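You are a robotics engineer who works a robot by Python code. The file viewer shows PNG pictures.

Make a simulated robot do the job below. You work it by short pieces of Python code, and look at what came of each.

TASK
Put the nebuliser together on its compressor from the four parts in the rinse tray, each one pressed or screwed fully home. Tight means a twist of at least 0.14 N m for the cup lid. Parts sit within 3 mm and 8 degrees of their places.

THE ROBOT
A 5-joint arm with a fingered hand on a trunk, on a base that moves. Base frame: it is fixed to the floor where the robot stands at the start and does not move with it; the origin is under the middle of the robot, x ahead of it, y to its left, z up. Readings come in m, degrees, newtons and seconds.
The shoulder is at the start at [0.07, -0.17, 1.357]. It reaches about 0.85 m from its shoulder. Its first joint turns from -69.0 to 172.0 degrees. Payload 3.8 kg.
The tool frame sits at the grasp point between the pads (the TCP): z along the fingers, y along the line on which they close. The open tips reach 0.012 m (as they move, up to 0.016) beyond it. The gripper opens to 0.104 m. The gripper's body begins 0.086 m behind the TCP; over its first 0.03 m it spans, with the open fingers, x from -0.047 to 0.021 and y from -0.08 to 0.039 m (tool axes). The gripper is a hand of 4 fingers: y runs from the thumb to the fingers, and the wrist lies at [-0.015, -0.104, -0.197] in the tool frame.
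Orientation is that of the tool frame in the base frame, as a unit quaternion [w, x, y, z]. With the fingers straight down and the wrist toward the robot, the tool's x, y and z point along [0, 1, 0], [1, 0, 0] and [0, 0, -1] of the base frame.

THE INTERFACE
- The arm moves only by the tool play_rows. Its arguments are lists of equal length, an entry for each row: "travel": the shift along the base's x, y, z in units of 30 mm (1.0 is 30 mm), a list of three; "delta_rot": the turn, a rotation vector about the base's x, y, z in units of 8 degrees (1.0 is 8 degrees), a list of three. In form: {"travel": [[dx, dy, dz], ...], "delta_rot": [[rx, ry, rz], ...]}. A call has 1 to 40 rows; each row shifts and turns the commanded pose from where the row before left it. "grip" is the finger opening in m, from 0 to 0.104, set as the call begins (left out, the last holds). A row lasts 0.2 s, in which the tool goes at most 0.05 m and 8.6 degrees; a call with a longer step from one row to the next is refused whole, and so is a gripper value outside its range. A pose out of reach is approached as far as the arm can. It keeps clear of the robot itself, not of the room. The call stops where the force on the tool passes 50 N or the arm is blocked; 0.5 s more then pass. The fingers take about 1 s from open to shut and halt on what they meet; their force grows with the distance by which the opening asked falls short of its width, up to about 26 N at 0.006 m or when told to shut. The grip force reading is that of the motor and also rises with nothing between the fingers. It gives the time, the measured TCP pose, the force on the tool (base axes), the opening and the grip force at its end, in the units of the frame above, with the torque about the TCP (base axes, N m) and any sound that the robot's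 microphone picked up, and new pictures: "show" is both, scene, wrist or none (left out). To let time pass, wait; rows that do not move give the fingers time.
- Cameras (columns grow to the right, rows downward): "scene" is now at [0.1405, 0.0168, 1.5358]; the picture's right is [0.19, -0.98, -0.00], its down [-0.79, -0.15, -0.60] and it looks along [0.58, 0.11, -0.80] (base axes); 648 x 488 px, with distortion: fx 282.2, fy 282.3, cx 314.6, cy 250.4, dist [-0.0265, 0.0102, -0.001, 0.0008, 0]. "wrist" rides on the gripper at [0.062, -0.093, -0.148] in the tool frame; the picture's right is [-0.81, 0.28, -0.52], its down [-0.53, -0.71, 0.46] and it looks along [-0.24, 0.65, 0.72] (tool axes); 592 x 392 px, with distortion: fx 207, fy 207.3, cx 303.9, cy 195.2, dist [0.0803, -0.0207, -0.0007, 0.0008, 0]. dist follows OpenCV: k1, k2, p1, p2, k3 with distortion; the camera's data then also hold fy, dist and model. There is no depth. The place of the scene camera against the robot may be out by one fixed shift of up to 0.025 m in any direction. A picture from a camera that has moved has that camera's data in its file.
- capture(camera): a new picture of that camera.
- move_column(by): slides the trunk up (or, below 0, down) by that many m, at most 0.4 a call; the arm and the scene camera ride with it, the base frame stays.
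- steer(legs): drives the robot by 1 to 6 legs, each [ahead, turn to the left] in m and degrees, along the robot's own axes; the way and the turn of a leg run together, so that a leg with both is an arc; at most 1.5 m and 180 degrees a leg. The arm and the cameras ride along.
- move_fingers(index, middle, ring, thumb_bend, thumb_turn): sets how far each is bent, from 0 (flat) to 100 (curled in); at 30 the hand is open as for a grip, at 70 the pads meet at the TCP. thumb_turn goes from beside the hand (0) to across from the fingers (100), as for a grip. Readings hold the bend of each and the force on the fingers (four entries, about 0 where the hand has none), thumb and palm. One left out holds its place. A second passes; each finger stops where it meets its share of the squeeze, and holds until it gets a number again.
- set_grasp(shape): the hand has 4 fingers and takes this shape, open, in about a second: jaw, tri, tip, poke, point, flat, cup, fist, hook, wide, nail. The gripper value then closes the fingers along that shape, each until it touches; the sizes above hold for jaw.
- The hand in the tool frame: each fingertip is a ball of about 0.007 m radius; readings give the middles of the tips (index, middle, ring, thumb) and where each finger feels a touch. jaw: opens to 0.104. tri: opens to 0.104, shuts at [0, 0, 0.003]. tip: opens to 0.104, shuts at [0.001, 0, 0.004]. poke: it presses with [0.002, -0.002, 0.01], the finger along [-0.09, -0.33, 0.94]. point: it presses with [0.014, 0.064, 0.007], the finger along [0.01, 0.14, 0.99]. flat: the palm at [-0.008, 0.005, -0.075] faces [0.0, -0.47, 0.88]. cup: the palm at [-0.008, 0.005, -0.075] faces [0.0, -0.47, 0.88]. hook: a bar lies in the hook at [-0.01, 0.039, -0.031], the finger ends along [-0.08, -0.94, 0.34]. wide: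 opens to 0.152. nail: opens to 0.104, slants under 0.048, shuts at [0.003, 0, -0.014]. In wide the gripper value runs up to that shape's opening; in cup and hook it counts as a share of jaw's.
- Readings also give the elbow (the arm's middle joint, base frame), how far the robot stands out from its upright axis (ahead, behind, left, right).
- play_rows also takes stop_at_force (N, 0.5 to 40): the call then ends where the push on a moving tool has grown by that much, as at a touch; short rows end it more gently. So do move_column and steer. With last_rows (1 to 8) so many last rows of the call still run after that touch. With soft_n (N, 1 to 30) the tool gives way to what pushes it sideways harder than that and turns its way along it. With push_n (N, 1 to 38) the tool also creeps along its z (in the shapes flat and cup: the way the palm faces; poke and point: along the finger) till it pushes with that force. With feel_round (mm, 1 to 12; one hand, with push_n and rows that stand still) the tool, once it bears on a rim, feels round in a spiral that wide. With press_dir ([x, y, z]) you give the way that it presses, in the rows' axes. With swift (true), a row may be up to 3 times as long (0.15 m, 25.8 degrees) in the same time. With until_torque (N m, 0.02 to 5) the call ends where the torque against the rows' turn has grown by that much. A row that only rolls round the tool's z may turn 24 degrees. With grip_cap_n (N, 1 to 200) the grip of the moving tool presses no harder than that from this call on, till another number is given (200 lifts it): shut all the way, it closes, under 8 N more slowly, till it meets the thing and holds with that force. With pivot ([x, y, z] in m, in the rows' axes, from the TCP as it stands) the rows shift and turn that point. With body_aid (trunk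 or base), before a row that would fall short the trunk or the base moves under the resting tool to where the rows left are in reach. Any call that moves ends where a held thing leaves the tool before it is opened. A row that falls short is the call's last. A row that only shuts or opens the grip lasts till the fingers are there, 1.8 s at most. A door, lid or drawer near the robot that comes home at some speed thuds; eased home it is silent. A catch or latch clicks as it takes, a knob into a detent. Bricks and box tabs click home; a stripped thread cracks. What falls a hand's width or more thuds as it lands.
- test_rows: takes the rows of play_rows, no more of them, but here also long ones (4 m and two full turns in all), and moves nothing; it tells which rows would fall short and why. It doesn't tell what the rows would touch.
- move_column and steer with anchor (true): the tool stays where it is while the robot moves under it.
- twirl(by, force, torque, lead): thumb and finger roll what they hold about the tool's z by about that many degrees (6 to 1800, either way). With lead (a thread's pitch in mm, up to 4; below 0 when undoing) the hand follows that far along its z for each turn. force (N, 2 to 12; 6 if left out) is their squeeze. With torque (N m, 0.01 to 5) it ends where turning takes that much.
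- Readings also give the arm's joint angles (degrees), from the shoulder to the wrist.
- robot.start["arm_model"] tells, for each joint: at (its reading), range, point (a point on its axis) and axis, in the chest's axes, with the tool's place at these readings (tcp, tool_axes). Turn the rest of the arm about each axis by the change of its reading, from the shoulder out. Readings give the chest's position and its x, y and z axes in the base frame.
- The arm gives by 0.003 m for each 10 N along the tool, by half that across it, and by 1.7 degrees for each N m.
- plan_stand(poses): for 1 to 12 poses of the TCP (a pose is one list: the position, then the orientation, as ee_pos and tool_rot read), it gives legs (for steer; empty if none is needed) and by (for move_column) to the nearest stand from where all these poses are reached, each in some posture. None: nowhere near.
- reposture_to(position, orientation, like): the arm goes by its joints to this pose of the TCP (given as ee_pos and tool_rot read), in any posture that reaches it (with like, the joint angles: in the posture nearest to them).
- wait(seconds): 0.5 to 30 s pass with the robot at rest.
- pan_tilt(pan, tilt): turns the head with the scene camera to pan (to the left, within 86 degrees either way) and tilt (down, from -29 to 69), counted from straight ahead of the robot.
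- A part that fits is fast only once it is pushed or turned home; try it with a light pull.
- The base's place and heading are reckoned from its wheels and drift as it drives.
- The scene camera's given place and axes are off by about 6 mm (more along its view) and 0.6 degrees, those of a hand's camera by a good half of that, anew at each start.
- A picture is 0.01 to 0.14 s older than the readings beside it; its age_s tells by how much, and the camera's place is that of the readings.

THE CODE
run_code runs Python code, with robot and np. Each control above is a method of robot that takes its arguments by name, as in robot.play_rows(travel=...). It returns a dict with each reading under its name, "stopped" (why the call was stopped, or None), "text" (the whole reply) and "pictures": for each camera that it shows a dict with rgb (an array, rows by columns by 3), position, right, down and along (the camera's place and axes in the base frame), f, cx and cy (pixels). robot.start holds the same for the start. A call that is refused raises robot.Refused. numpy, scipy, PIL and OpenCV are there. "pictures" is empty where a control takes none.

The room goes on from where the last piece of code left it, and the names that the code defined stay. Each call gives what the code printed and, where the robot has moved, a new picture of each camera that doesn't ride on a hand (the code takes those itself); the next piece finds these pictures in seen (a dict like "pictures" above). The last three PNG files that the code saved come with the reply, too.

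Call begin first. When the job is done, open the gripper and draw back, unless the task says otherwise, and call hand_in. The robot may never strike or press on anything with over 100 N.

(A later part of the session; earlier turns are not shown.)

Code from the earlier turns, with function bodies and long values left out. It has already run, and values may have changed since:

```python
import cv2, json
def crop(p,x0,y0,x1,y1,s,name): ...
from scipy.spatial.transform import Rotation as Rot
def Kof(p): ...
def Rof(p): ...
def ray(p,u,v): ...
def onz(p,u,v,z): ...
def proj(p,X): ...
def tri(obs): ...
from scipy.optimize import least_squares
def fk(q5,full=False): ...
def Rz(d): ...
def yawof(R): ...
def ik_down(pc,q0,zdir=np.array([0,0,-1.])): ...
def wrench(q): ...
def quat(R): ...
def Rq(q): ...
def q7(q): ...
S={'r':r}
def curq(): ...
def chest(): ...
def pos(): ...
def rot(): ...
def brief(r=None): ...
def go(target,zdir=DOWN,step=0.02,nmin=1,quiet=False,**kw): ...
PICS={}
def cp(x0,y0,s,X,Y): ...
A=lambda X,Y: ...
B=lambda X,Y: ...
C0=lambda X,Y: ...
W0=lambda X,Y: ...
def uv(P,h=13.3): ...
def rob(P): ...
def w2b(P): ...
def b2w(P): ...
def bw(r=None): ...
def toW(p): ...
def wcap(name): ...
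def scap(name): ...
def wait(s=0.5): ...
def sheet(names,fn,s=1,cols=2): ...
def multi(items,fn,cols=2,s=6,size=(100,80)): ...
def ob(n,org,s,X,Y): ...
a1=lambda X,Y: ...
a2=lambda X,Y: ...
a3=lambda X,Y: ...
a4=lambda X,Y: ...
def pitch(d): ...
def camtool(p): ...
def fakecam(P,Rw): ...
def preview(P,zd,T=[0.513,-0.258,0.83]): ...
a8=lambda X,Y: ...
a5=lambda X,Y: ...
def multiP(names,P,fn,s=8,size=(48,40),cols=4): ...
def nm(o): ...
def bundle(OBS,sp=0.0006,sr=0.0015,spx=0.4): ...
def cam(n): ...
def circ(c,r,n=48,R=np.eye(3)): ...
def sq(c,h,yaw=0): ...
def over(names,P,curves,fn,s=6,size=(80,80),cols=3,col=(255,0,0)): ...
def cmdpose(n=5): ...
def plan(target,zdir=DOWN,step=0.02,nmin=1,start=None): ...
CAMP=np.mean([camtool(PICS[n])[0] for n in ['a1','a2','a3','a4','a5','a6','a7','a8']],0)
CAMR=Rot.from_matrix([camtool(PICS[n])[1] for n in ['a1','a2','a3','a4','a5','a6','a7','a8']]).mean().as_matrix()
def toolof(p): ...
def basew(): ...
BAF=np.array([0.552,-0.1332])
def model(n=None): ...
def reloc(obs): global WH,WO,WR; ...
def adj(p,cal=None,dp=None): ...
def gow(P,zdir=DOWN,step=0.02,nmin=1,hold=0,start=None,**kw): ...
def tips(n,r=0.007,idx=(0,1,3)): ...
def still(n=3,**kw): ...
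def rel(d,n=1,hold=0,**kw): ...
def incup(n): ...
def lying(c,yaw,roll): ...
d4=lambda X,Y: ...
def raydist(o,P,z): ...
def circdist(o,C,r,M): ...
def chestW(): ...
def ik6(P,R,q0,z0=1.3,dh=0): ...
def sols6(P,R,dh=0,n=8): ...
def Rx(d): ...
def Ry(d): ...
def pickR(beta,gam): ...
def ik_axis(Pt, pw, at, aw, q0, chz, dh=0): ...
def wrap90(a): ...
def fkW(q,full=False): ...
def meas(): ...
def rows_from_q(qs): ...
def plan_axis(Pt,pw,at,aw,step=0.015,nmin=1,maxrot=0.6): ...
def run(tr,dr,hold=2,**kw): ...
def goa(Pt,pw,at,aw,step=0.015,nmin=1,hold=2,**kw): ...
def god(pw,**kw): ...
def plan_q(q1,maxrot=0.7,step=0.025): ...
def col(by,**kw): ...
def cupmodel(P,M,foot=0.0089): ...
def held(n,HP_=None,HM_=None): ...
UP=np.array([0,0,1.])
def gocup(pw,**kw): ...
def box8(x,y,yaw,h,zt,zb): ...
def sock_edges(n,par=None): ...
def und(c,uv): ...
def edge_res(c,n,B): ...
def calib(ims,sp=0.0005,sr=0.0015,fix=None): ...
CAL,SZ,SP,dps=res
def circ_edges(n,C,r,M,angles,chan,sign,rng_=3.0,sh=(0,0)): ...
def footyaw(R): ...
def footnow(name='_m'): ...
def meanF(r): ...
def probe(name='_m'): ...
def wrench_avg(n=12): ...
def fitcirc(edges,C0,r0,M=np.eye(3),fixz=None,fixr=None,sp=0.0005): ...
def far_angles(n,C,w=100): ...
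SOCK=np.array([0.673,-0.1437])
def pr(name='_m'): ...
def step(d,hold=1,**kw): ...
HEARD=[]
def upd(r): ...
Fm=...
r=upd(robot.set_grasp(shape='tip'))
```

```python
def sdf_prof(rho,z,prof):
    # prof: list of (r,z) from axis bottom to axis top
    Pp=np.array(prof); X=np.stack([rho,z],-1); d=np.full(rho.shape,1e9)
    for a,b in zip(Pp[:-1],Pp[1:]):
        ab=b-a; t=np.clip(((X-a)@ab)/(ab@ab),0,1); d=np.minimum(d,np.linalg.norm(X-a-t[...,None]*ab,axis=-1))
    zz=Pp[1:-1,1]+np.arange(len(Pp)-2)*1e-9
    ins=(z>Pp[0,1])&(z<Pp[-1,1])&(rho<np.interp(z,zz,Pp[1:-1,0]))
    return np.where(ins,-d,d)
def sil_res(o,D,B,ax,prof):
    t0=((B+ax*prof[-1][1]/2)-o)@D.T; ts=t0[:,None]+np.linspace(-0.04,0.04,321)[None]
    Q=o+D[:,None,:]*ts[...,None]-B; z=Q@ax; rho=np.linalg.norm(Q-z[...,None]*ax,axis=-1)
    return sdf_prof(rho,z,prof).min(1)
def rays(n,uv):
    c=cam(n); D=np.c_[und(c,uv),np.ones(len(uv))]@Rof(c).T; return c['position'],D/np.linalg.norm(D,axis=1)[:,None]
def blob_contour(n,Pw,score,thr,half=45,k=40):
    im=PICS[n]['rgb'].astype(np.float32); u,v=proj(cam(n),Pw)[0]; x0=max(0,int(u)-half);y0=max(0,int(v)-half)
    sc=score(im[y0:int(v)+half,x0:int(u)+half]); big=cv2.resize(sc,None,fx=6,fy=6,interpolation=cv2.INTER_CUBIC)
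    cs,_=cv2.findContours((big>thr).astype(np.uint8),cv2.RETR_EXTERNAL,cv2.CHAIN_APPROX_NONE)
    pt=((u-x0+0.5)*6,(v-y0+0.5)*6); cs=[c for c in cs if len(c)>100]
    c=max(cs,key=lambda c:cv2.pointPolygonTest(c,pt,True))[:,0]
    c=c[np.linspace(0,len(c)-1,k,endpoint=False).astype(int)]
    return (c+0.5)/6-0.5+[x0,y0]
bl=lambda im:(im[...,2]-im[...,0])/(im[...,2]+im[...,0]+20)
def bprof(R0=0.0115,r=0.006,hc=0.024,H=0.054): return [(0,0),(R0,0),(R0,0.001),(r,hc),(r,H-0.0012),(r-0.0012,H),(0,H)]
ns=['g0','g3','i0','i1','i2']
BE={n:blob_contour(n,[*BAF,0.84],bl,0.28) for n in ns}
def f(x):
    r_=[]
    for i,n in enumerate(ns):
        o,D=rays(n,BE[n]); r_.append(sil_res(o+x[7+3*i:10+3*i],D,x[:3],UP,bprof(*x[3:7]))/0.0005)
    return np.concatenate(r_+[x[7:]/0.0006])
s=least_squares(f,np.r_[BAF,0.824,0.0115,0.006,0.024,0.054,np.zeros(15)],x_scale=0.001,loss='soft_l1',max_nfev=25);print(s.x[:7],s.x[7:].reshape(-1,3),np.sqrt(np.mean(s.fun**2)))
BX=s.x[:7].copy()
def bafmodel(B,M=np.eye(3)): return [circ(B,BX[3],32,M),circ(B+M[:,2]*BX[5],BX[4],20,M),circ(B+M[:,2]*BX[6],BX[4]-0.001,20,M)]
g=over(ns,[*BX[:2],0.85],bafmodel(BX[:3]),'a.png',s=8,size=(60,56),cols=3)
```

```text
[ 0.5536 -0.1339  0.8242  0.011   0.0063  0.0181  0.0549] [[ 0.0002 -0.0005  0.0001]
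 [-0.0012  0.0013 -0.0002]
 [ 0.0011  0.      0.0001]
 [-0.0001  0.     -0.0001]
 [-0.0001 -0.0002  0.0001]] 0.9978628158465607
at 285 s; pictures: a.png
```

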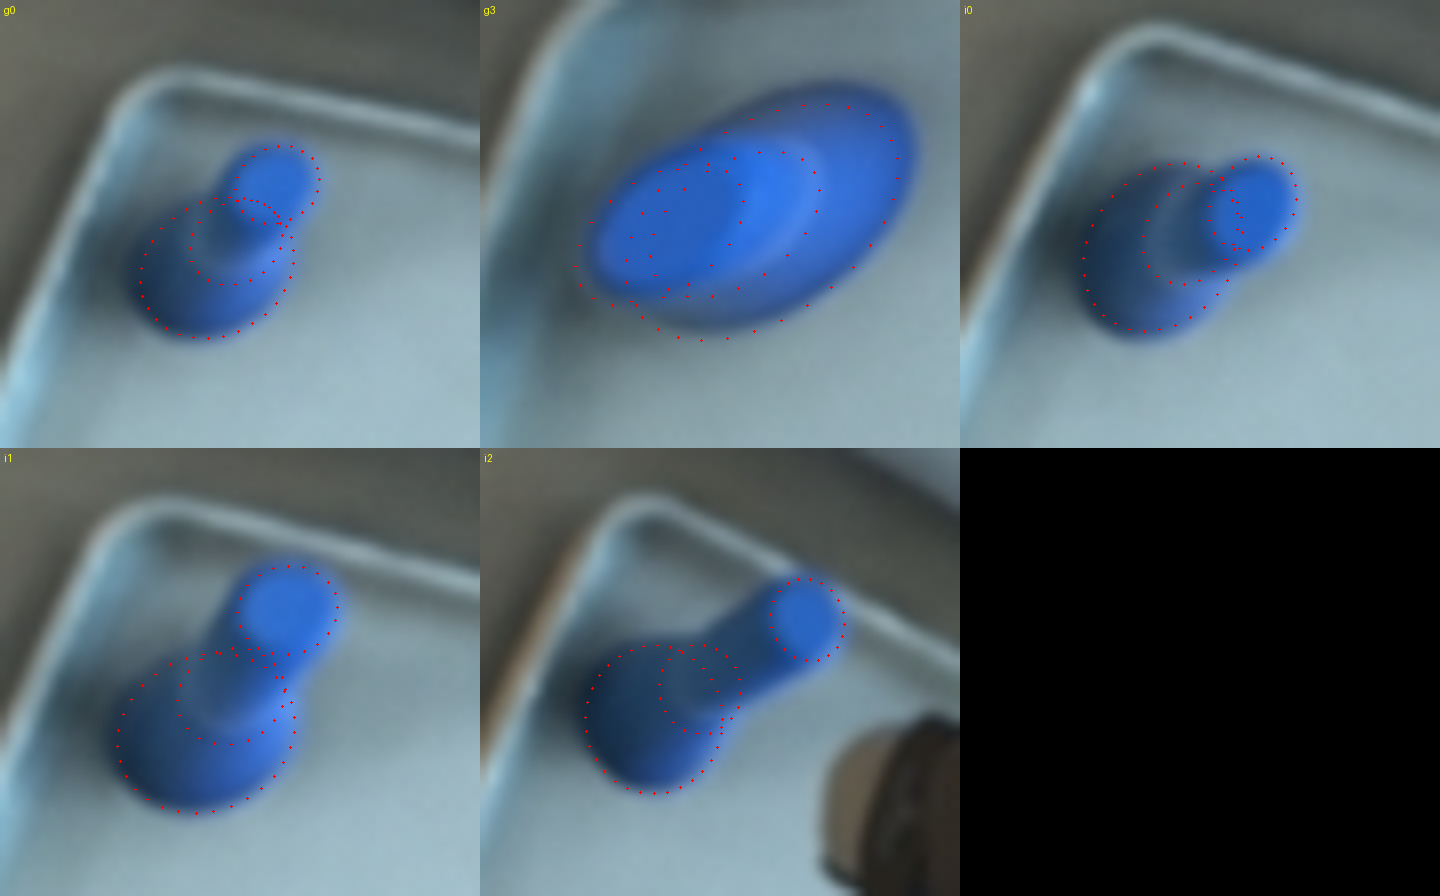

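```python
BAF=BX[:2].copy()
r=upd(robot.set_grasp(shape='tri'))
still(4,grip=0.034)
god((BAF[0]-0.001,BAF[1],0.90),step=0.01,hold=3)
god((BAF[0]-0.001,BAF[1],0.876),step=0.005,hold=4,stop_at_force=2)
p=wcap('i3');print(toolof(p)[0],S['r']['fingertips'])
g=over(['i3'],[*BAF,0.86],lambda n:bafmodel(BX[:3])+tips(n),'a.png',s=9,size=(100,100),cols=1)
```

```text
t 288.5 W [ 0.5518 -0.1346  0.9324] z [ 0.001 -0.002 -1.   ] yaw -2.3 F [ 0.2  1.1 -0.6] T [-0.02  0.03 -0.02] w 0.0338 ff [0.0, 0.1, 0.1, 0.0, 0.0, 0.0] q [ 12.9   0.4  99.3 -75.    0.6] chz 1.3737 stop None
   >> mean force: [-0.05, -0.03, 0.0]
t 290.4 W [ 0.55   -0.1339  0.9   ] z [-0.008  0.001 -1.   ] yaw -2.4 F [-0.  -0.2  0.1] T [ 0.01 -0.    0.  ] w 0.0338 ff [0.0, 0.1, 0.1, 0.1, 0.1, 0.0] q [ 11.9   0.3  94.5 -69.7   0.7] chz 1.3737 stop None
   >> mean force: [0.02, 0.03, -0.03]
t 292.4 W [ 0.5511 -0.1348  0.8774] z [ 0.001 -0.002 -1.   ] yaw -1.9 F [-0.   0.8 -0.7] T [ 0.04  0.01 -0.02] w 0.0338 ff [0.0, 0.0, 0.1, 0.1, 0.0, 0.1] q [ 11.    0.3  90.4 -64.3   0.2] chz 1.3737 stop None
   >> mean force: [-0.11, -0.17, -0.19]
[ 0.5517 -0.1346  0.8742] [[0.0089, 0.0241, 0.004], [-0.0089, 0.0236, 0.0033], [-0.0252, -0.0091, -0.0564], [-0.0006, -0.0247, 0.0035]]
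at 292 s; pictures: scene, a.png
```

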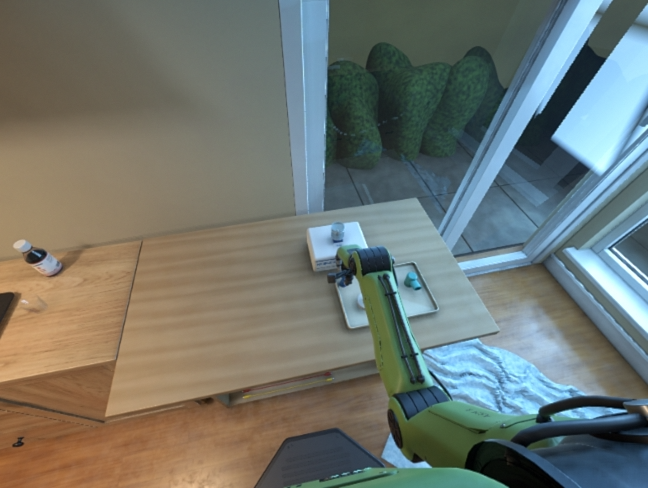

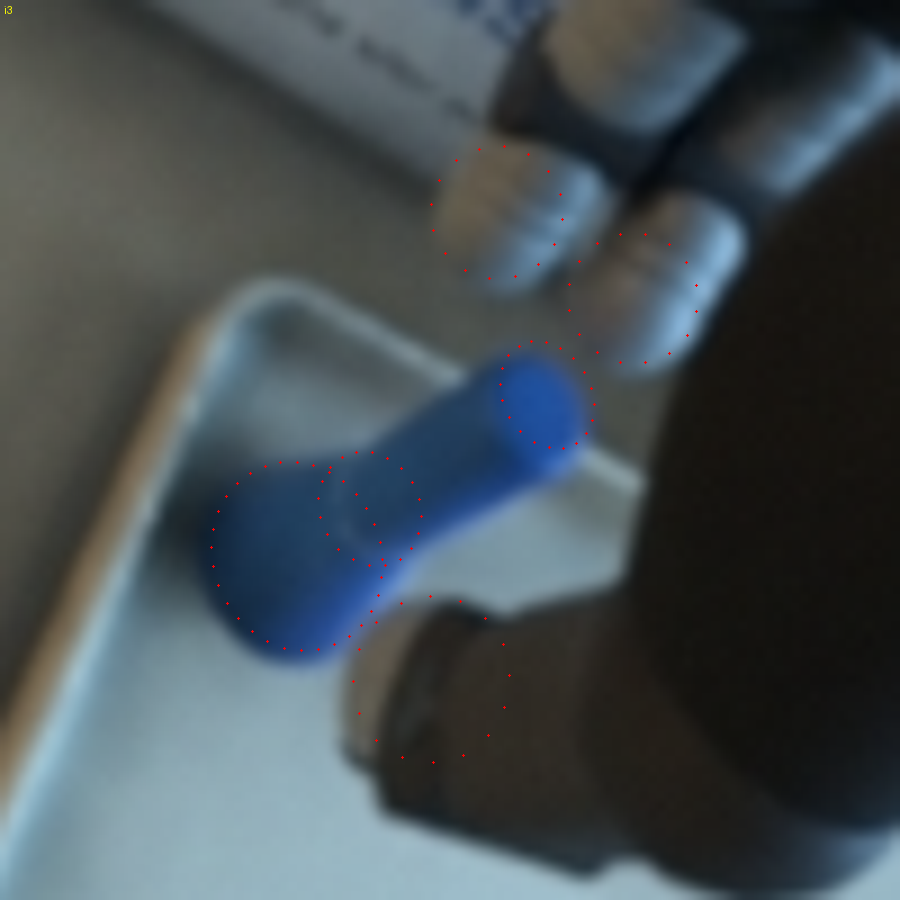

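```python
still(3,grip=0.02)
r=still(6,grip=0.0,grip_cap_n=5);print(r['fingertips'])
wcap('i4')
rel([0,0,0.012],4,hold=3)
wcap('i5')
g=over(['i3','i4','i5'],np.array([toolof(PICS[n])[0]-[0,0,0.015] for n in ['i3','i4','i5']]),lambda n:bafmodel(BX[:3]+toolof(PICS[n])[0]-toolof(PICS['i3'])[0]),'a.png',s=7,size=(72,80),cols=3)
```

```text
t 293.8 W [ 0.551  -0.1348  0.8774] z [ 0.002 -0.003 -1.   ] yaw -1.9 F [0.2 0.1 0. ] T [ 0.01  0.01 -0.01] w 0.0186 ff [0.0, 0.0, 0.0, 0.1, 0.0, 0.0] q [ 11.    0.3  90.4 -64.3   0.2] chz 1.3737 stop None
   >> mean force: [0.04, 0.32, -0.23]
t 295.9 W [ 0.551  -0.1349  0.8774] z [ 0.002 -0.003 -1.   ] yaw -1.9 F [-0.8  0.6  0.3] T [-0.04 -0.03  0.02] w 0.005 ff [2.3, 2.6, 0.0, 0.0, 3.9, 0.0] q [ 11.    0.3  90.4 -64.3   0.2] chz 1.3737 stop None
   >> mean force: [0.16, -0.13, 0.29]
   >> touch: [[0.0049, 0.0071, 0.0041], [-0.004, 0.0056, 0.0036], -, [0.0008, -0.0043, 0.0028]]
[[0.0086, 0.0105, 0.0043], [-0.0085, 0.0087, 0.0037], [-0.0253, -0.0054, -0.063], [0.0001, -0.0101, 0.0029]]
t 297.5 W [ 0.5513 -0.1343  0.8876] z [ 0.001 -0.002 -1.   ] yaw -1.9 F [-0.1  1.3 -0.2] T [-0.01  0.02  0.01] w 0.0049 ff [2.3, 2.2, 0.0, 0.0, 4.5, 0.0] q [ 11.2   0.3  92.5 -66.5   0.2] chz 1.3737 stop None
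   >> mean force: [0.27, -0.1, -0.12]
   >> touch: [[0.0049, 0.0072, 0.004], [-0.0048, 0.0053, 0.0044], -, [-0.0001, -0.0042, 0.0027]]
at 298 s; pictures: scene, a.png
```

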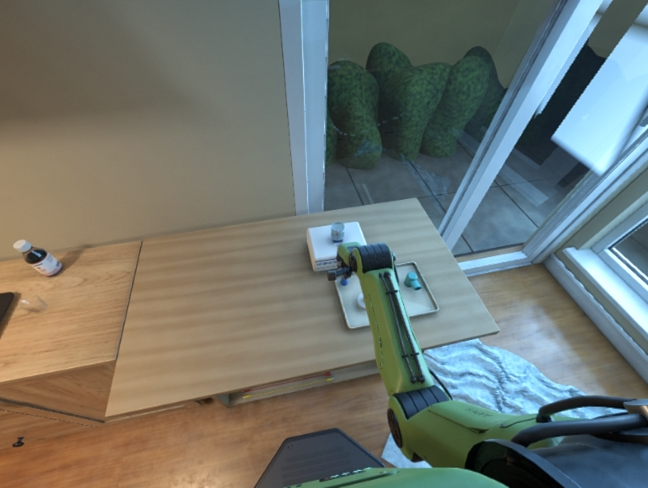

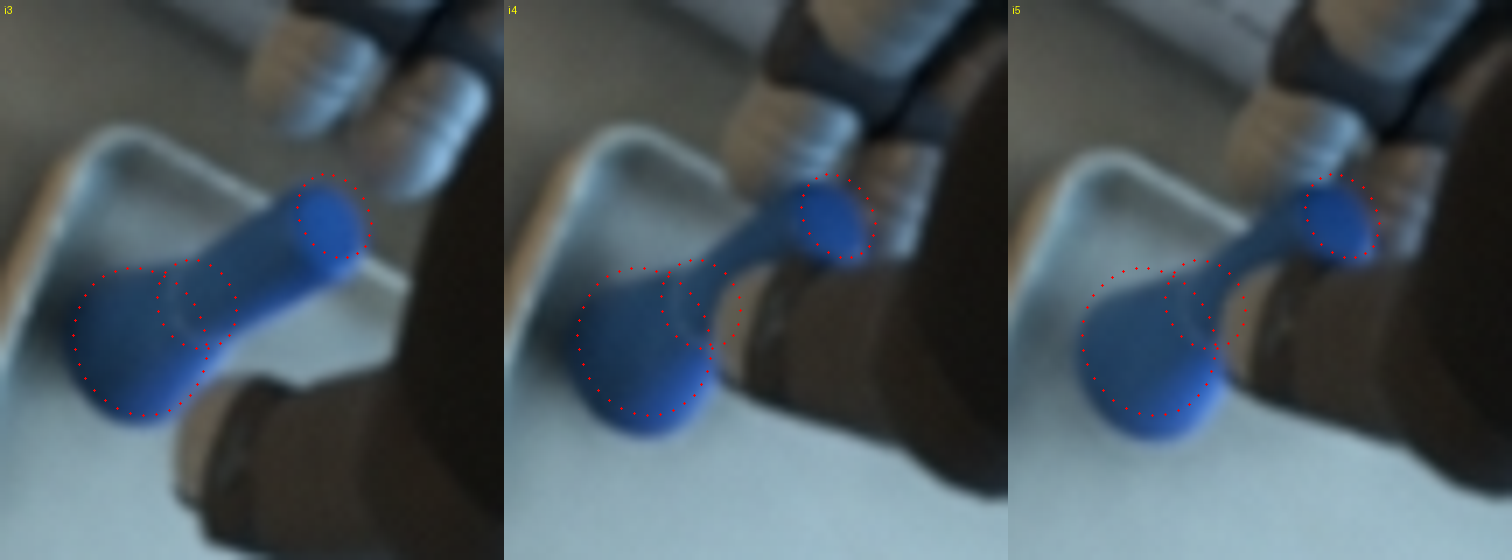

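```python
def toolrays(n,uv):
    Rt=np.eye(3); o=CAMP+CAL[:3]; M=Rot.from_rotvec(CAL[3:]).as_matrix()@CAMR
    D=np.c_[und(PICS[n],uv),np.ones(len(uv))]@M.T; return o,D/np.linalg.norm(D,axis=1)[:,None]
def toolproj(n,X):
    P,R=toolof(PICS[n]); return proj(adj(PICS[n]),P+np.atleast_2d(X)@R.T)
prof=bprof(*BX[3:7])
def fitheld(n,x0,keep,prior):
    P,R=toolof(PICS[n]); uv=blob_contour(n,P+R@np.array([0,0,0.04]),bl,0.28,k=80); uv=uv[keep(uv)]
    o,D=toolrays(n,uv)
    def f(x):
        ax=np.array([x[3],x[4],-1]);ax/=np.linalg.norm(ax)
        return np.r_[sil_res(o,D,x[:3]-ax*BX[6],ax,prof)/0.0004,prior(x)]
    s=least_squares(f,x0,x_scale=[.001]*3+[.02]*2,loss='soft_l1'); return s.x,uv,np.sqrt(np.mean(s.fun**2))
P,R=toolof(PICS['i3']); t0=R.T@(np.array([*BAF,0.8242+BX[6]])-P); print(t0)
x3,uv3,e=fitheld('i3',np.r_[t0,0,0],lambda uv:uv[:,0]<306,lambda x:[(x[2]-t0[2])/0.001,x[3]/0.005,x[4]/0.005]);print(x3,e)
ref=toolproj('i3',[0,0,0.03])[0];print(ref)
def keepb(uv): return (uv[:,0]<ref[0]+1)|((uv[:,1]<ref[1]-14)&(uv[:,0]>ref[0]+16))
x5,uv5,e=fitheld('i5',x3,lambda uv:(uv[:,0]<ref[0]+1),lambda x:(x[:3]-x3[:3]-[-0.0002,0,0])/0.0003);print(x5,e,np.degrees(x5[3:]))
def bafheld(n,x):
    P,R=toolof(PICS[n]); ax=np.array([x[3],x[4],-1]);ax/=np.linalg.norm(ax); a=R@ax; b=np.cross([0,1,0],a);b/=np.linalg.norm(b)
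    return bafmodel(P+R@x[:3]-a*BX[6],np.c_[b,np.cross(a,b),a])
g=over(['i3','i5'],np.array([toolof(PICS[n])[0]-[0,0,0.015] for n in ['i3','i5']]),lambda n:bafheld(n,x3 if n=='i3' else x5),'a.png',s=10,size=(72,70),cols=2)
```

```text
[ 0.0007  0.0019 -0.0049]
[ 0.0004  0.0003 -0.0041 -0.0125 -0.0013] 1.0258811466043918
[287.7365 245.337 ]
[ 0.0002  0.0004 -0.0041  0.0169  0.035 ] 4.4339650722015485 [0.9688 2.0032]
at 298 s; pictures: a.png
```

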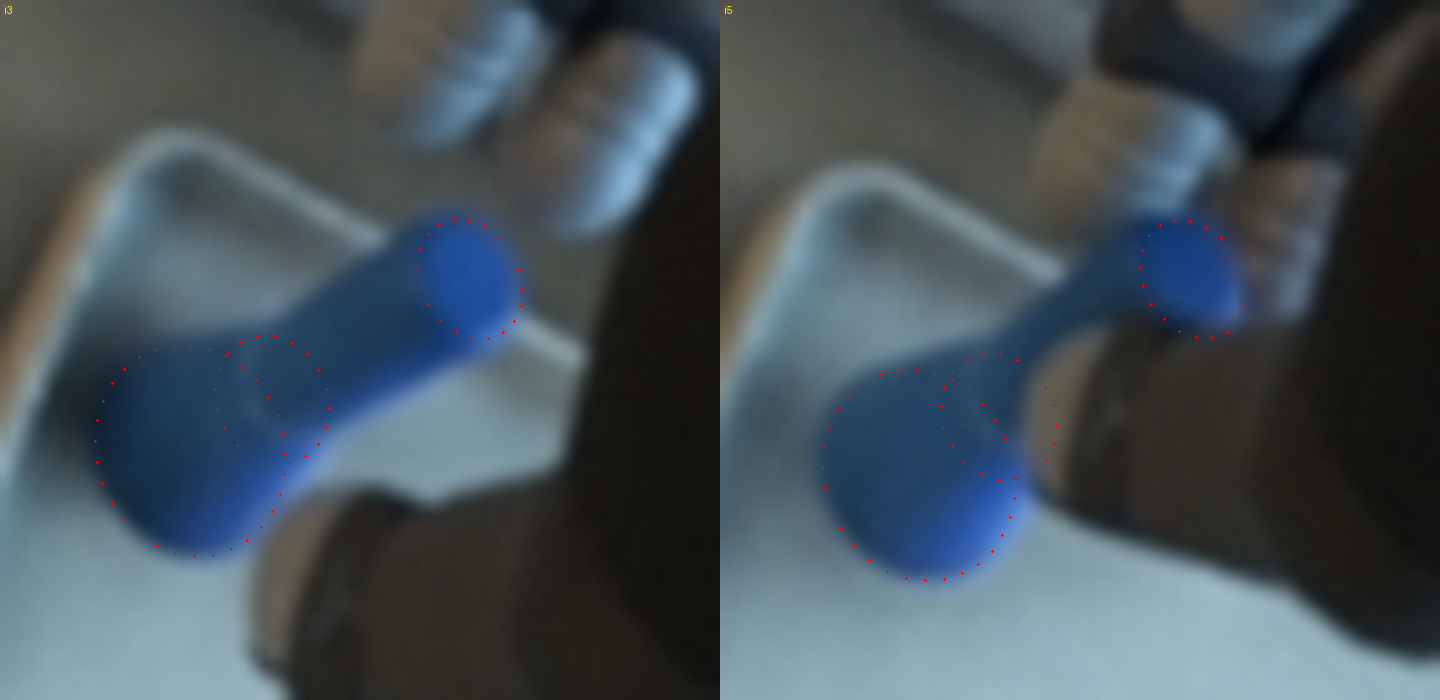

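```python
BAX=np.array([x5[3]+0.005,x5[4],-1]);BAX/=np.linalg.norm(BAX); BPT=x5[:3]-BAX*BX[6]; print(BPT)
SOCK=np.array([0.673,-0.1442])
def gob(pw,**kw): return goa(BPT,pw,BAX,UP,**kw)
gob((0.555,-0.135,0.965),step=0.012)
gob((*SOCK,0.96),step=0.012,hold=4)
def cupup(S_=None):
    S_=SOCK if S_ is None else S_
    return [circ([*S_,0.944],0.0203),circ([*S_,0.927],0.003,14),sq([*S_,0.890],0.0143,-1.3)]
p=wcap('j0');P,R=toolof(p);print(P+R@BPT,R@BAX)
g=over(['j0'],[*SOCK,0.96],lambda n:bafheld(n,x5)+cupup(),'a.png',s=9,size=(110,100),cols=1)
```

```text
[-0.001  -0.0016  0.0507]
t 300.2 W [ 0.5557 -0.1359  1.0172] z [ 0.035  0.016 -0.999] yaw -4.0 F [-0.7 -0.3  0.1] T [ 0.03 -0.03  0.01] w 0.0047 ff [2.4, 2.3, 0.0, 0.1, 4.2, 0.1] q [ 18.    0.6 109.9 -88.9   2.6] chz 1.3737 stop None
   >> mean force: [-0.24, 0.12, 0.43]
   >> touch: [[0.0045, 0.007, 0.0038], [-0.0052, 0.0063, 0.0038], -, [0.0004, -0.004, 0.003]]
t 303.1 W [ 0.6748 -0.1439  1.0098] z [ 0.041  0.022 -0.999] yaw -5.0 F [ 0.5  0.1 -0.5] T [0.   0.01 0.01] w 0.0052 ff [2.0, 2.0, 0.0, 0.0, 3.4, 0.0] q [ 35.6   0.9  78.4 -74.8   3.5] chz 1.3737 stop None
   >> mean force: [0.06, -0.03, -0.12]
   >> touch: [[0.0045, 0.0072, 0.0039], [-0.0052, 0.0059, 0.0039], -, [0.0, -0.0042, 0.0026]]
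[ 0.6739 -0.1421  0.9583] [-0.0051 -0.0033  1.    ]
at 303 s; pictures: scene, a.png
```

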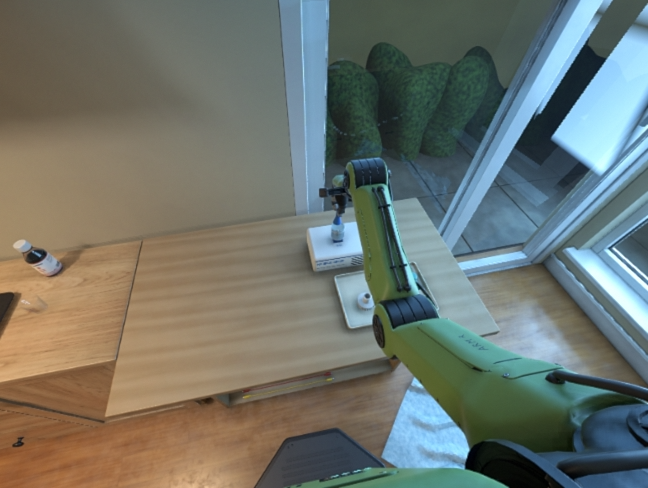

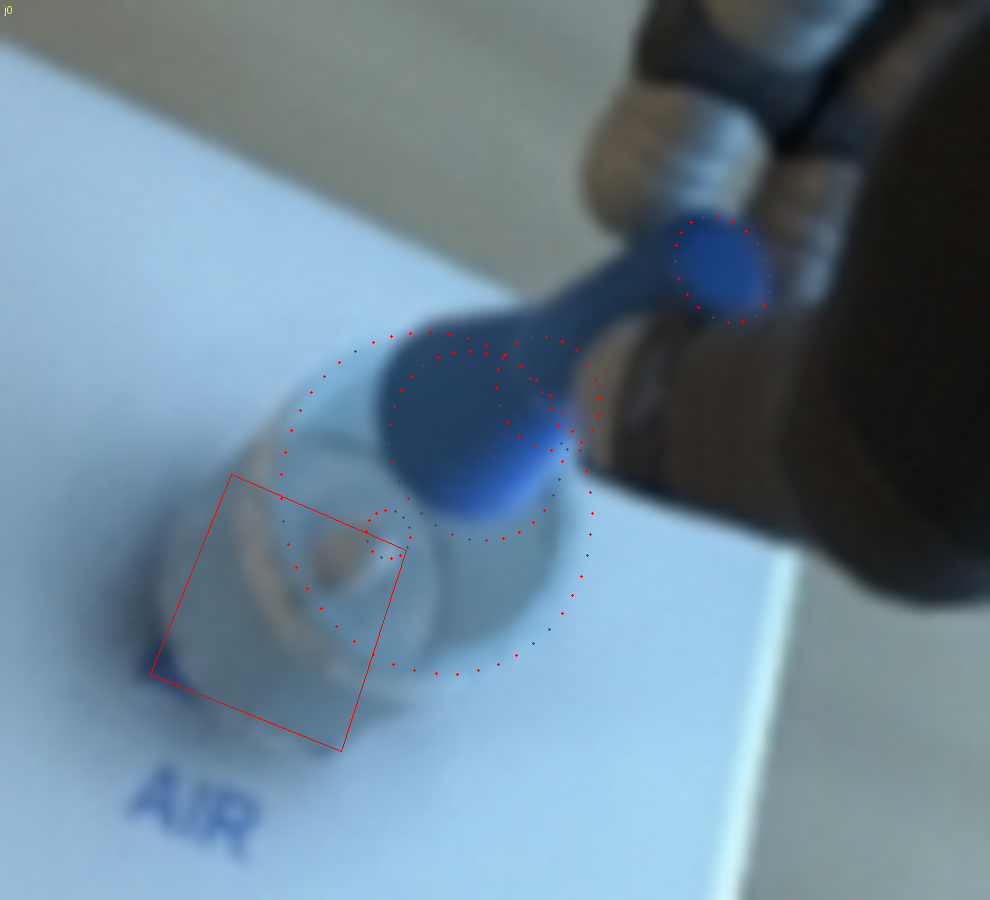

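```python
def rimfit(n,C0,angles,z=0.944,r=0.0203,chan=[1,0,0],sign=1,rng_=3):
    C=np.array([C0[0],C0[1],z])
    for it in range(2):
        E=circ_edges(n,C,r,np.eye(3),angles,chan,sign,rng_ if it==0 else 1.5)
        C,r_,e=fitcirc({n:E},C,r,fixz=z,fixr=r,sp=1e-6)
    return C,len(E),e
def bafnow(n,x0):
    P,R=toolof(PICS[n]); cen=toolproj(n,[0,0,0.05])[0]
    ax=np.array([x0[3],x0[4],-1]);ax/=np.linalg.norm(ax); a=R@ax; b=np.cross([0,1,0],a);b/=np.linalg.norm(b); M=np.c_[b,np.cross(a,b),a]
    B=P+R@x0[:3]-a*BX[6]; d=cam(n)['position']-B; a0=np.degrees(np.arctan2(d@M[:,1],d@M[:,0]))
    x=x0.copy()
    for it in range(2):
        ax=np.array([x[3],x[4],-1]);ax/=np.linalg.norm(ax); B=P+R@(x[:3]-ax*BX[6])
        E=circ_edges(n,B,0.0117,M,np.arange(a0-95,a0+96,10),[0.6,0.4,0],1,3.5 if it==0 else 1.5)
        o,D=toolrays(n,E)
        def f(y):
            ax=np.array([y[0],y[1],-1]);ax/=np.linalg.norm(ax); return np.r_[(sil_res(o,D,x[:3]-ax*BX[6],ax,prof)-y[2])/0.0004,(y[2]-0.0006)/0.0003]
        s=least_squares(f,[x[3],x[4],0.0006],x_scale=[.02,.02,.001],loss='soft_l1'); x[3:]=s.x[:2]
    return x,s.x[2],np.sqrt(np.mean(s.fun**2))
for n in ('i3','i5','j0'):
    x,e,rms=bafnow(n,x5); print(n,np.degrees(x[3:]),e,rms)
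xj=x
C,k,e=rimfit('j0',SOCK+[0,0.0012],np.r_[np.arange(60,120,8),np.arange(-150,-70,8)]);print(C,k,e)
g=over(['j0'],[*SOCK,0.96],lambda n:bafheld(n,xj)+cupup(C[:2]),'a.png',s=9,size=(110,100),cols=1)
```

```text
i3 [-1.3829 -0.7462] 0.000735496172031976 0.7112070569500087
i5 [0.7077 1.3181] 0.0005205689624660988 0.23843762815320052
j0 [-1.8305 -0.1937] 0.00037820951856387485 0.4377096544716704
[ 0.6746 -0.1418  0.944 ] 15 1.6167114114962333
at 303 s; pictures: a.png
```

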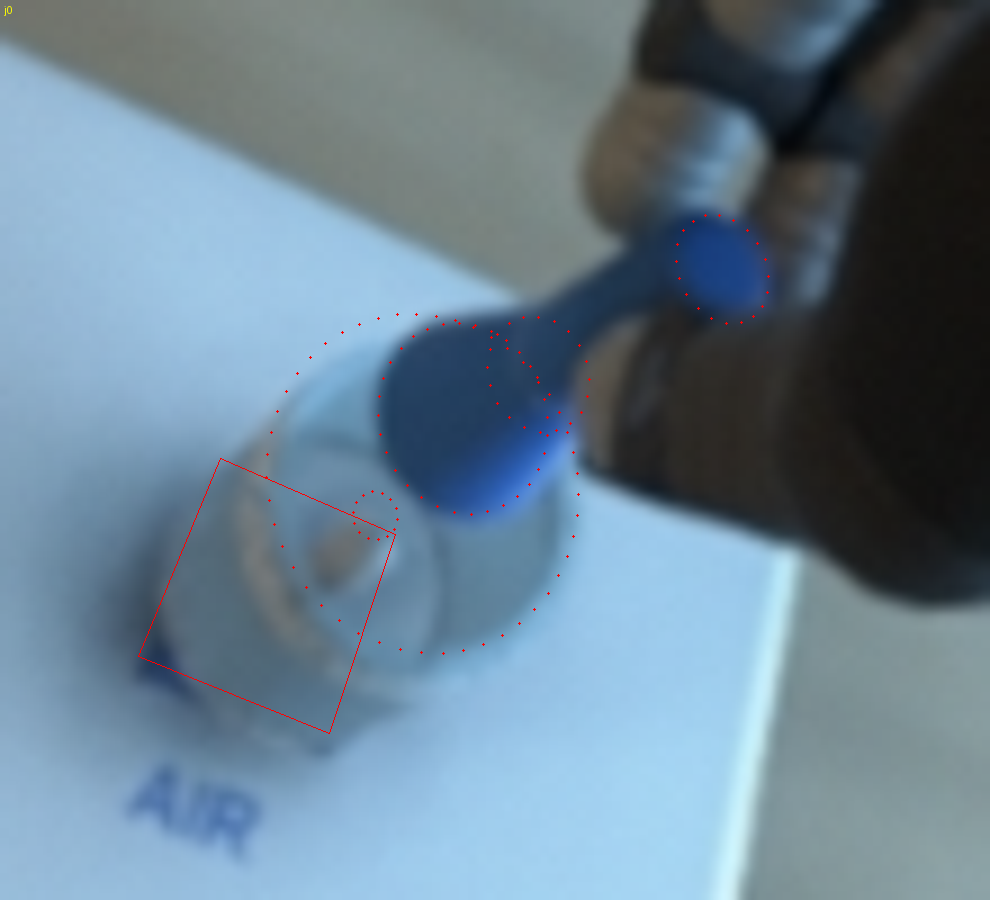

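```python
def setb(x):
    global BAX,BPT
    ax=np.array([x[3],x[4],-1]);ax/=np.linalg.norm(ax); BPT=x[:3]-ax*BX[6]
    BAX=np.array([x[3]+0.02,x[4]+0.01,-1]);BAX/=np.linalg.norm(BAX)
setb(xj);print(BPT,BAX)
gob((0.6725,-0.1437,0.936),step=0.006,hold=4,stop_at_force=2)
p=wcap('j1');xj,e,rms=bafnow('j1',xj);setb(xj);P,R=toolof(p);print(np.degrees(xj[3:]),e,rms,P+R@BPT,R@BAX)
g=over(['j1'],[*SOCK,0.945],lambda n:bafheld(n,xj)+cupup(),'a.png',s=10,size=(100,90),cols=1)
```

```text
[0.002  0.0005 0.0507] [-0.0119  0.0066 -0.9999]
t 305.0 W [ 0.671  -0.144   0.9889] z [ 0.004 -0.012 -1.   ] yaw -2.4 F [ 0.8  0.8 -1.1] T [-0.01 -0.02  0.01] w 0.0052 ff [2.1, 2.0, 0.0, 0.1, 3.3, 0.0] q [ 35.7   0.9  74.7 -73.2   0.2] chz 1.3737 stop None
   >> mean force: [-0.28, -0.09, -0.24]
   >> touch: [[0.0053, 0.0073, 0.0043], [-0.0051, 0.0066, 0.0047], -, [0.0006, -0.0044, 0.0034]]
[-1.9467 -0.1374] 0.0003477065120924927 0.5696230245938998 [ 0.6736 -0.1435  0.937 ] [ 0.003  -0.0037  1.    ]
at 305 s; pictures: scene, a.png
```

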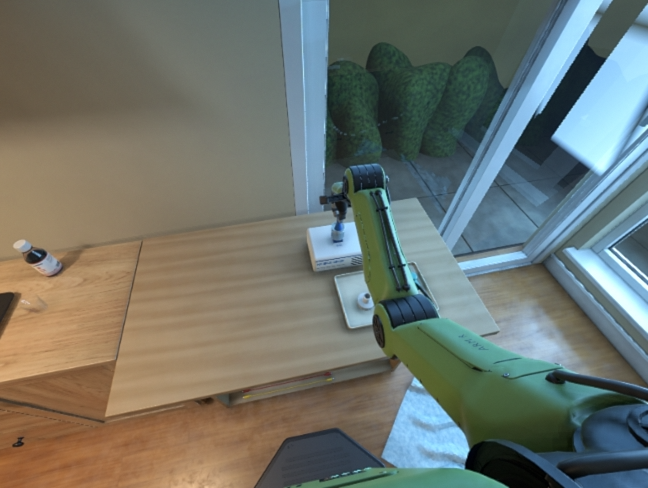

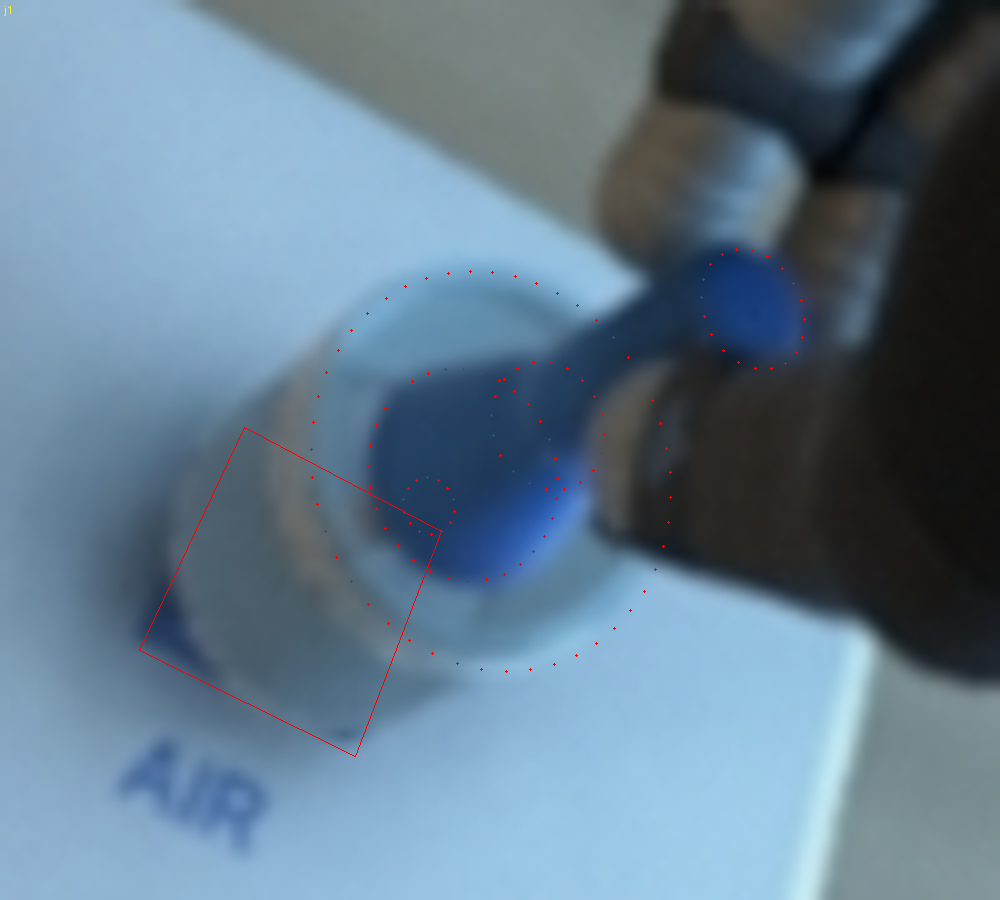

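```python
def prb(name='_m',PT=None):
    r=wait(0.5); Fm=meanF(r); p=wcap(name); P,R=toolof(p)
    print('pt',(P+R@(BPT if PT is None else PT)).round(4),'F',Fm.round(2),'ff',r['finger forces'],'w',r['gripper_width'],r.get('touch')); return Fm
step([-0.0004,0.0002,-0.005]);prb()
for i in range(14):
    step([0,0,-0.002]); Fm=prb('j2')
    if np.linalg.norm(Fm)>1.6: break
g=over(['j1','j2'],[*SOCK,0.935],lambda n:bafheld(n,xj)+cupup(),'a.png',s=7,size=(105,95),cols=2)
```

```text
pt [ 0.6718 -0.1427  0.9324] F [-0.19 -0.42  0.31] ff [2.1, 1.9, 0.1, 0.0, 3.3, 0.0] w 0.0052 [[0.0057, 0.0066, 0.0033], [-0.0051, 0.0067, 0.003], None, [0.0005, -0.0039, 0.0027]]
pt [ 0.6734 -0.143   0.9308] F [ 0.23 -0.35 -0.09] ff [2.0, 2.0, 0.1, 0.0, 3.3, 0.0] w 0.0052 [[0.0053, 0.0073, 0.0035], [-0.0045, 0.0062, 0.0043], None, [-0.0002, -0.0039, 0.0031]]
pt [ 0.6734 -0.1445  0.9281] F [ 0.15  0.22 -0.33] ff [2.1, 2.0, 0.0, 0.0, 3.3, 0.1] w 0.0052 [[0.0061, 0.0071, 0.0039], [-0.0046, 0.0067, 0.0033], None, [-0.0001, -0.0049, 0.0032]]
pt [ 0.6724 -0.1448  0.9259] F [-0.17 -0.22  0.34] ff [2.2, 2.0, 0.0, 0.0, 3.3, 0.0] w 0.0052 [[0.0046, 0.0074, 0.0042], [-0.0049, 0.0069, 0.0039], None, [0.0003, -0.0036, 0.0033]]
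pt [ 0.6735 -0.1445  0.9239] F [0.42 0.05 0.18] ff [2.1, 2.0, 0.1, 0.0, 3.4, 0.1] w 0.0052 [[0.0048, 0.0074, 0.0037], [-0.0053, 0.0053, 0.004], None, [0.0006, -0.0047, 0.0033]]
pt [ 0.6719 -0.145   0.9224] F [0.19 0.28 0.07] ff [2.2, 1.9, 0.0, 0.1, 3.4, 0.0] w 0.0052 [[0.0055, 0.0065, 0.0045], [-0.0053, 0.0067, 0.0039], None, [0.0005, -0.0034, 0.0038]]
pt [ 0.6725 -0.1437  0.9195] F [0.3  0.51 0.16] ff [2.5, 1.5, 0.0, 0.0, 3.2, 0.0] w 0.007 [[0.0049, 0.007, 0.0038], [-0.0049, 0.006, 0.0043], None, [0.0008, -0.0039, 0.0032]]
pt [ 0.6721 -0.1442  0.9186] F [ 0.21  0.15 -0.44] ff [2.4, 1.4, 0.1, 0.0, 3.0, 0.0] w 0.0056 [[0.0054, 0.007, 0.0041], [-0.0048, 0.0062, 0.004], None, [0.0004, -0.0041, 0.0031]]
pt [ 0.6742 -0.1426  0.9156] F [ 0.02 -0.2  -0.07] ff [1.9, 2.1, 0.0, 0.0, 3.1, 0.0] w 0.0055 [[0.0046, 0.0072, 0.0037], [-0.0055, 0.0056, 0.004], None, [0.0001, -0.0045, 0.0027]]
pt [ 0.6733 -0.1434  0.9139] F [ 0.04 -0.14  0.09] ff [2.0, 1.8, 0.1, 0.0, 3.2, 0.1] w 0.0043 [[0.0055, 0.0076, 0.0035], [-0.0049, 0.0054, 0.0046], None, [0.0003, -0.0045, 0.0032]]
pt [ 0.6723 -0.1429  0.9128] F [ 0.27  0.06 -0.05] ff [2.2, 1.8, 0.0, 0.1, 3.3, 0.1] w 0.006 [[0.0048, 0.0064, 0.004], [-0.0052, 0.0069, 0.0041], None, [0.0002, -0.0039, 0.0041]]
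pt [ 0.6722 -0.1449  0.9094] F [ 0.01  0.52 -0.16] ff [2.3, 1.7, 0.0, 0.0, 3.3, 0.1] w 0.006 [[0.0057, 0.0072, 0.0039], [-0.005, 0.0063, 0.0031], None, [-0.0007, -0.0055, 0.0031]]
pt [ 0.6721 -0.1448  0.9083] F [-0.19 -0.1   0.19] ff [2.2, 1.6, 0.1, 0.0, 3.3, 0.0] w 0.006 [[0.0052, 0.0071, 0.0047], [-0.0047, 0.006, 0.0038], None, [-0.0001, -0.0036, 0.0031]]
pt [ 0.6731 -0.1439  0.9066] F [0.12 0.3  1.8 ] ff [2.9, 1.6, 0.1, 0.0, 3.8, 0.0] w 0.0066 [[0.0045, 0.007, 0.0036], [-0.0048, 0.0064, 0.0034], None, [0.0003, -0.0046, 0.0032]]
at 320 s; pictures: scene, a.png
```

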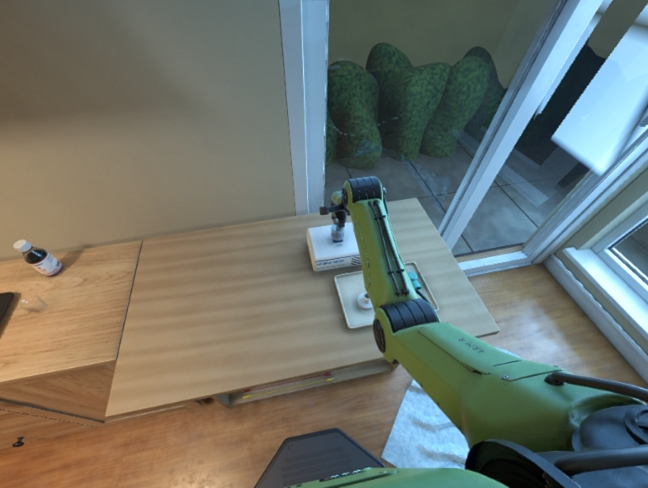

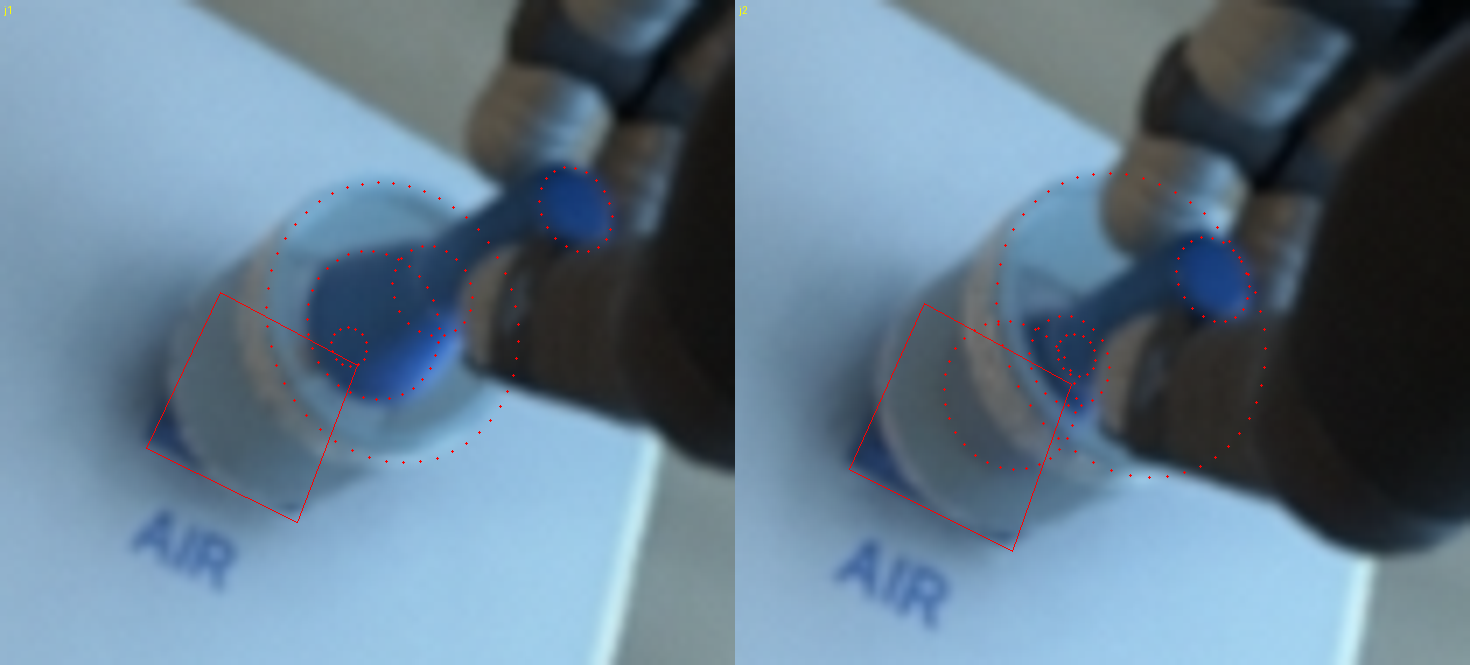

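```python
step([0,0,0],hold=3,grip=0.0,grip_cap_n=9);Fm=prb()
n0=len(HEARD)
for i in range(9):
    step([np.clip(Fm[0]*0.0003,-.0007,.0007),np.clip(Fm[1]*0.0004,-.0007,.0007),-0.001]); Fm=prb('j3')
    if Fm[2]>8 or (len(HEARD)>n0 and Fm[2]>6): break
g=over(['j2','j3'],[*SOCK,0.935],lambda n:bafheld(n,xj)+cupup(),'a.png',s=7,size=(105,95),cols=2)
```

```text
pt [ 0.673  -0.1441  0.9063] F [0.19 0.55 1.63] ff [5.6, 4.5, 0.1, 0.0, 7.6, 0.0] w 0.0057 [[0.0062, 0.0076, 0.0045], [-0.0042, 0.006, 0.0038], None, [0.0009, -0.0041, 0.0027]]
pt [ 0.6719 -0.1428  0.9071] F [ 0.29 -0.16  3.05] ff [5.7, 4.8, 0.0, 0.0, 8.0, 0.0] w 0.0057 [[0.0061, 0.0068, 0.003], [-0.004, 0.0065, 0.0034], None, [0.0017, -0.0035, 0.0037]]
pt [ 0.672  -0.1428  0.9069] F [0.11 0.39 4.79] ff [5.8, 4.9, 0.1, 0.0, 8.3, 0.1] w 0.0058 [[0.0064, 0.007, 0.0036], [-0.0041, 0.0055, 0.004], None, [-0.0002, -0.0031, 0.0034]]
pt [ 0.6725 -0.1427  0.9068] F [-1.85  0.54  6.95] ff [5.7, 5.0, 0.0, 0.0, 8.6, 0.0] w 0.005 [[0.0058, 0.0068, 0.0043], [-0.0034, 0.0046, 0.0038], None, [0.0, -0.0045, 0.0032]]
pt [ 0.6717 -0.1424  0.9053] F [-1.46  0.31  6.6 ] ff [5.5, 5.2, 0.1, 0.0, 8.6, 0.1] w 0.0042 [[0.0065, 0.0072, 0.0047], [-0.0036, 0.006, 0.0053], None, [-0.0003, -0.0045, 0.0032]]
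pt [ 0.6717 -0.1424  0.9051] F [-1.3   0.16  7.7 ] ff [5.7, 5.4, 0.0, 0.1, 8.8, 0.0] w 0.0038 [[0.0058, 0.0071, 0.0043], [-0.0037, 0.0061, 0.0042], None, [-0.0002, -0.0037, 0.0025]]
pt [ 0.6724 -0.1433  0.9058] F [-0.05 -0.61  8.53] ff [6.6, 6.8, 0.0, 0.1, 9.3, 0.1] w 0.0041 [[0.0063, 0.0068, 0.0034], [-0.0043, 0.0057, 0.0056], None, [-0.0003, -0.004, 0.0035]]
at 328 s; pictures: scene, a.png
```

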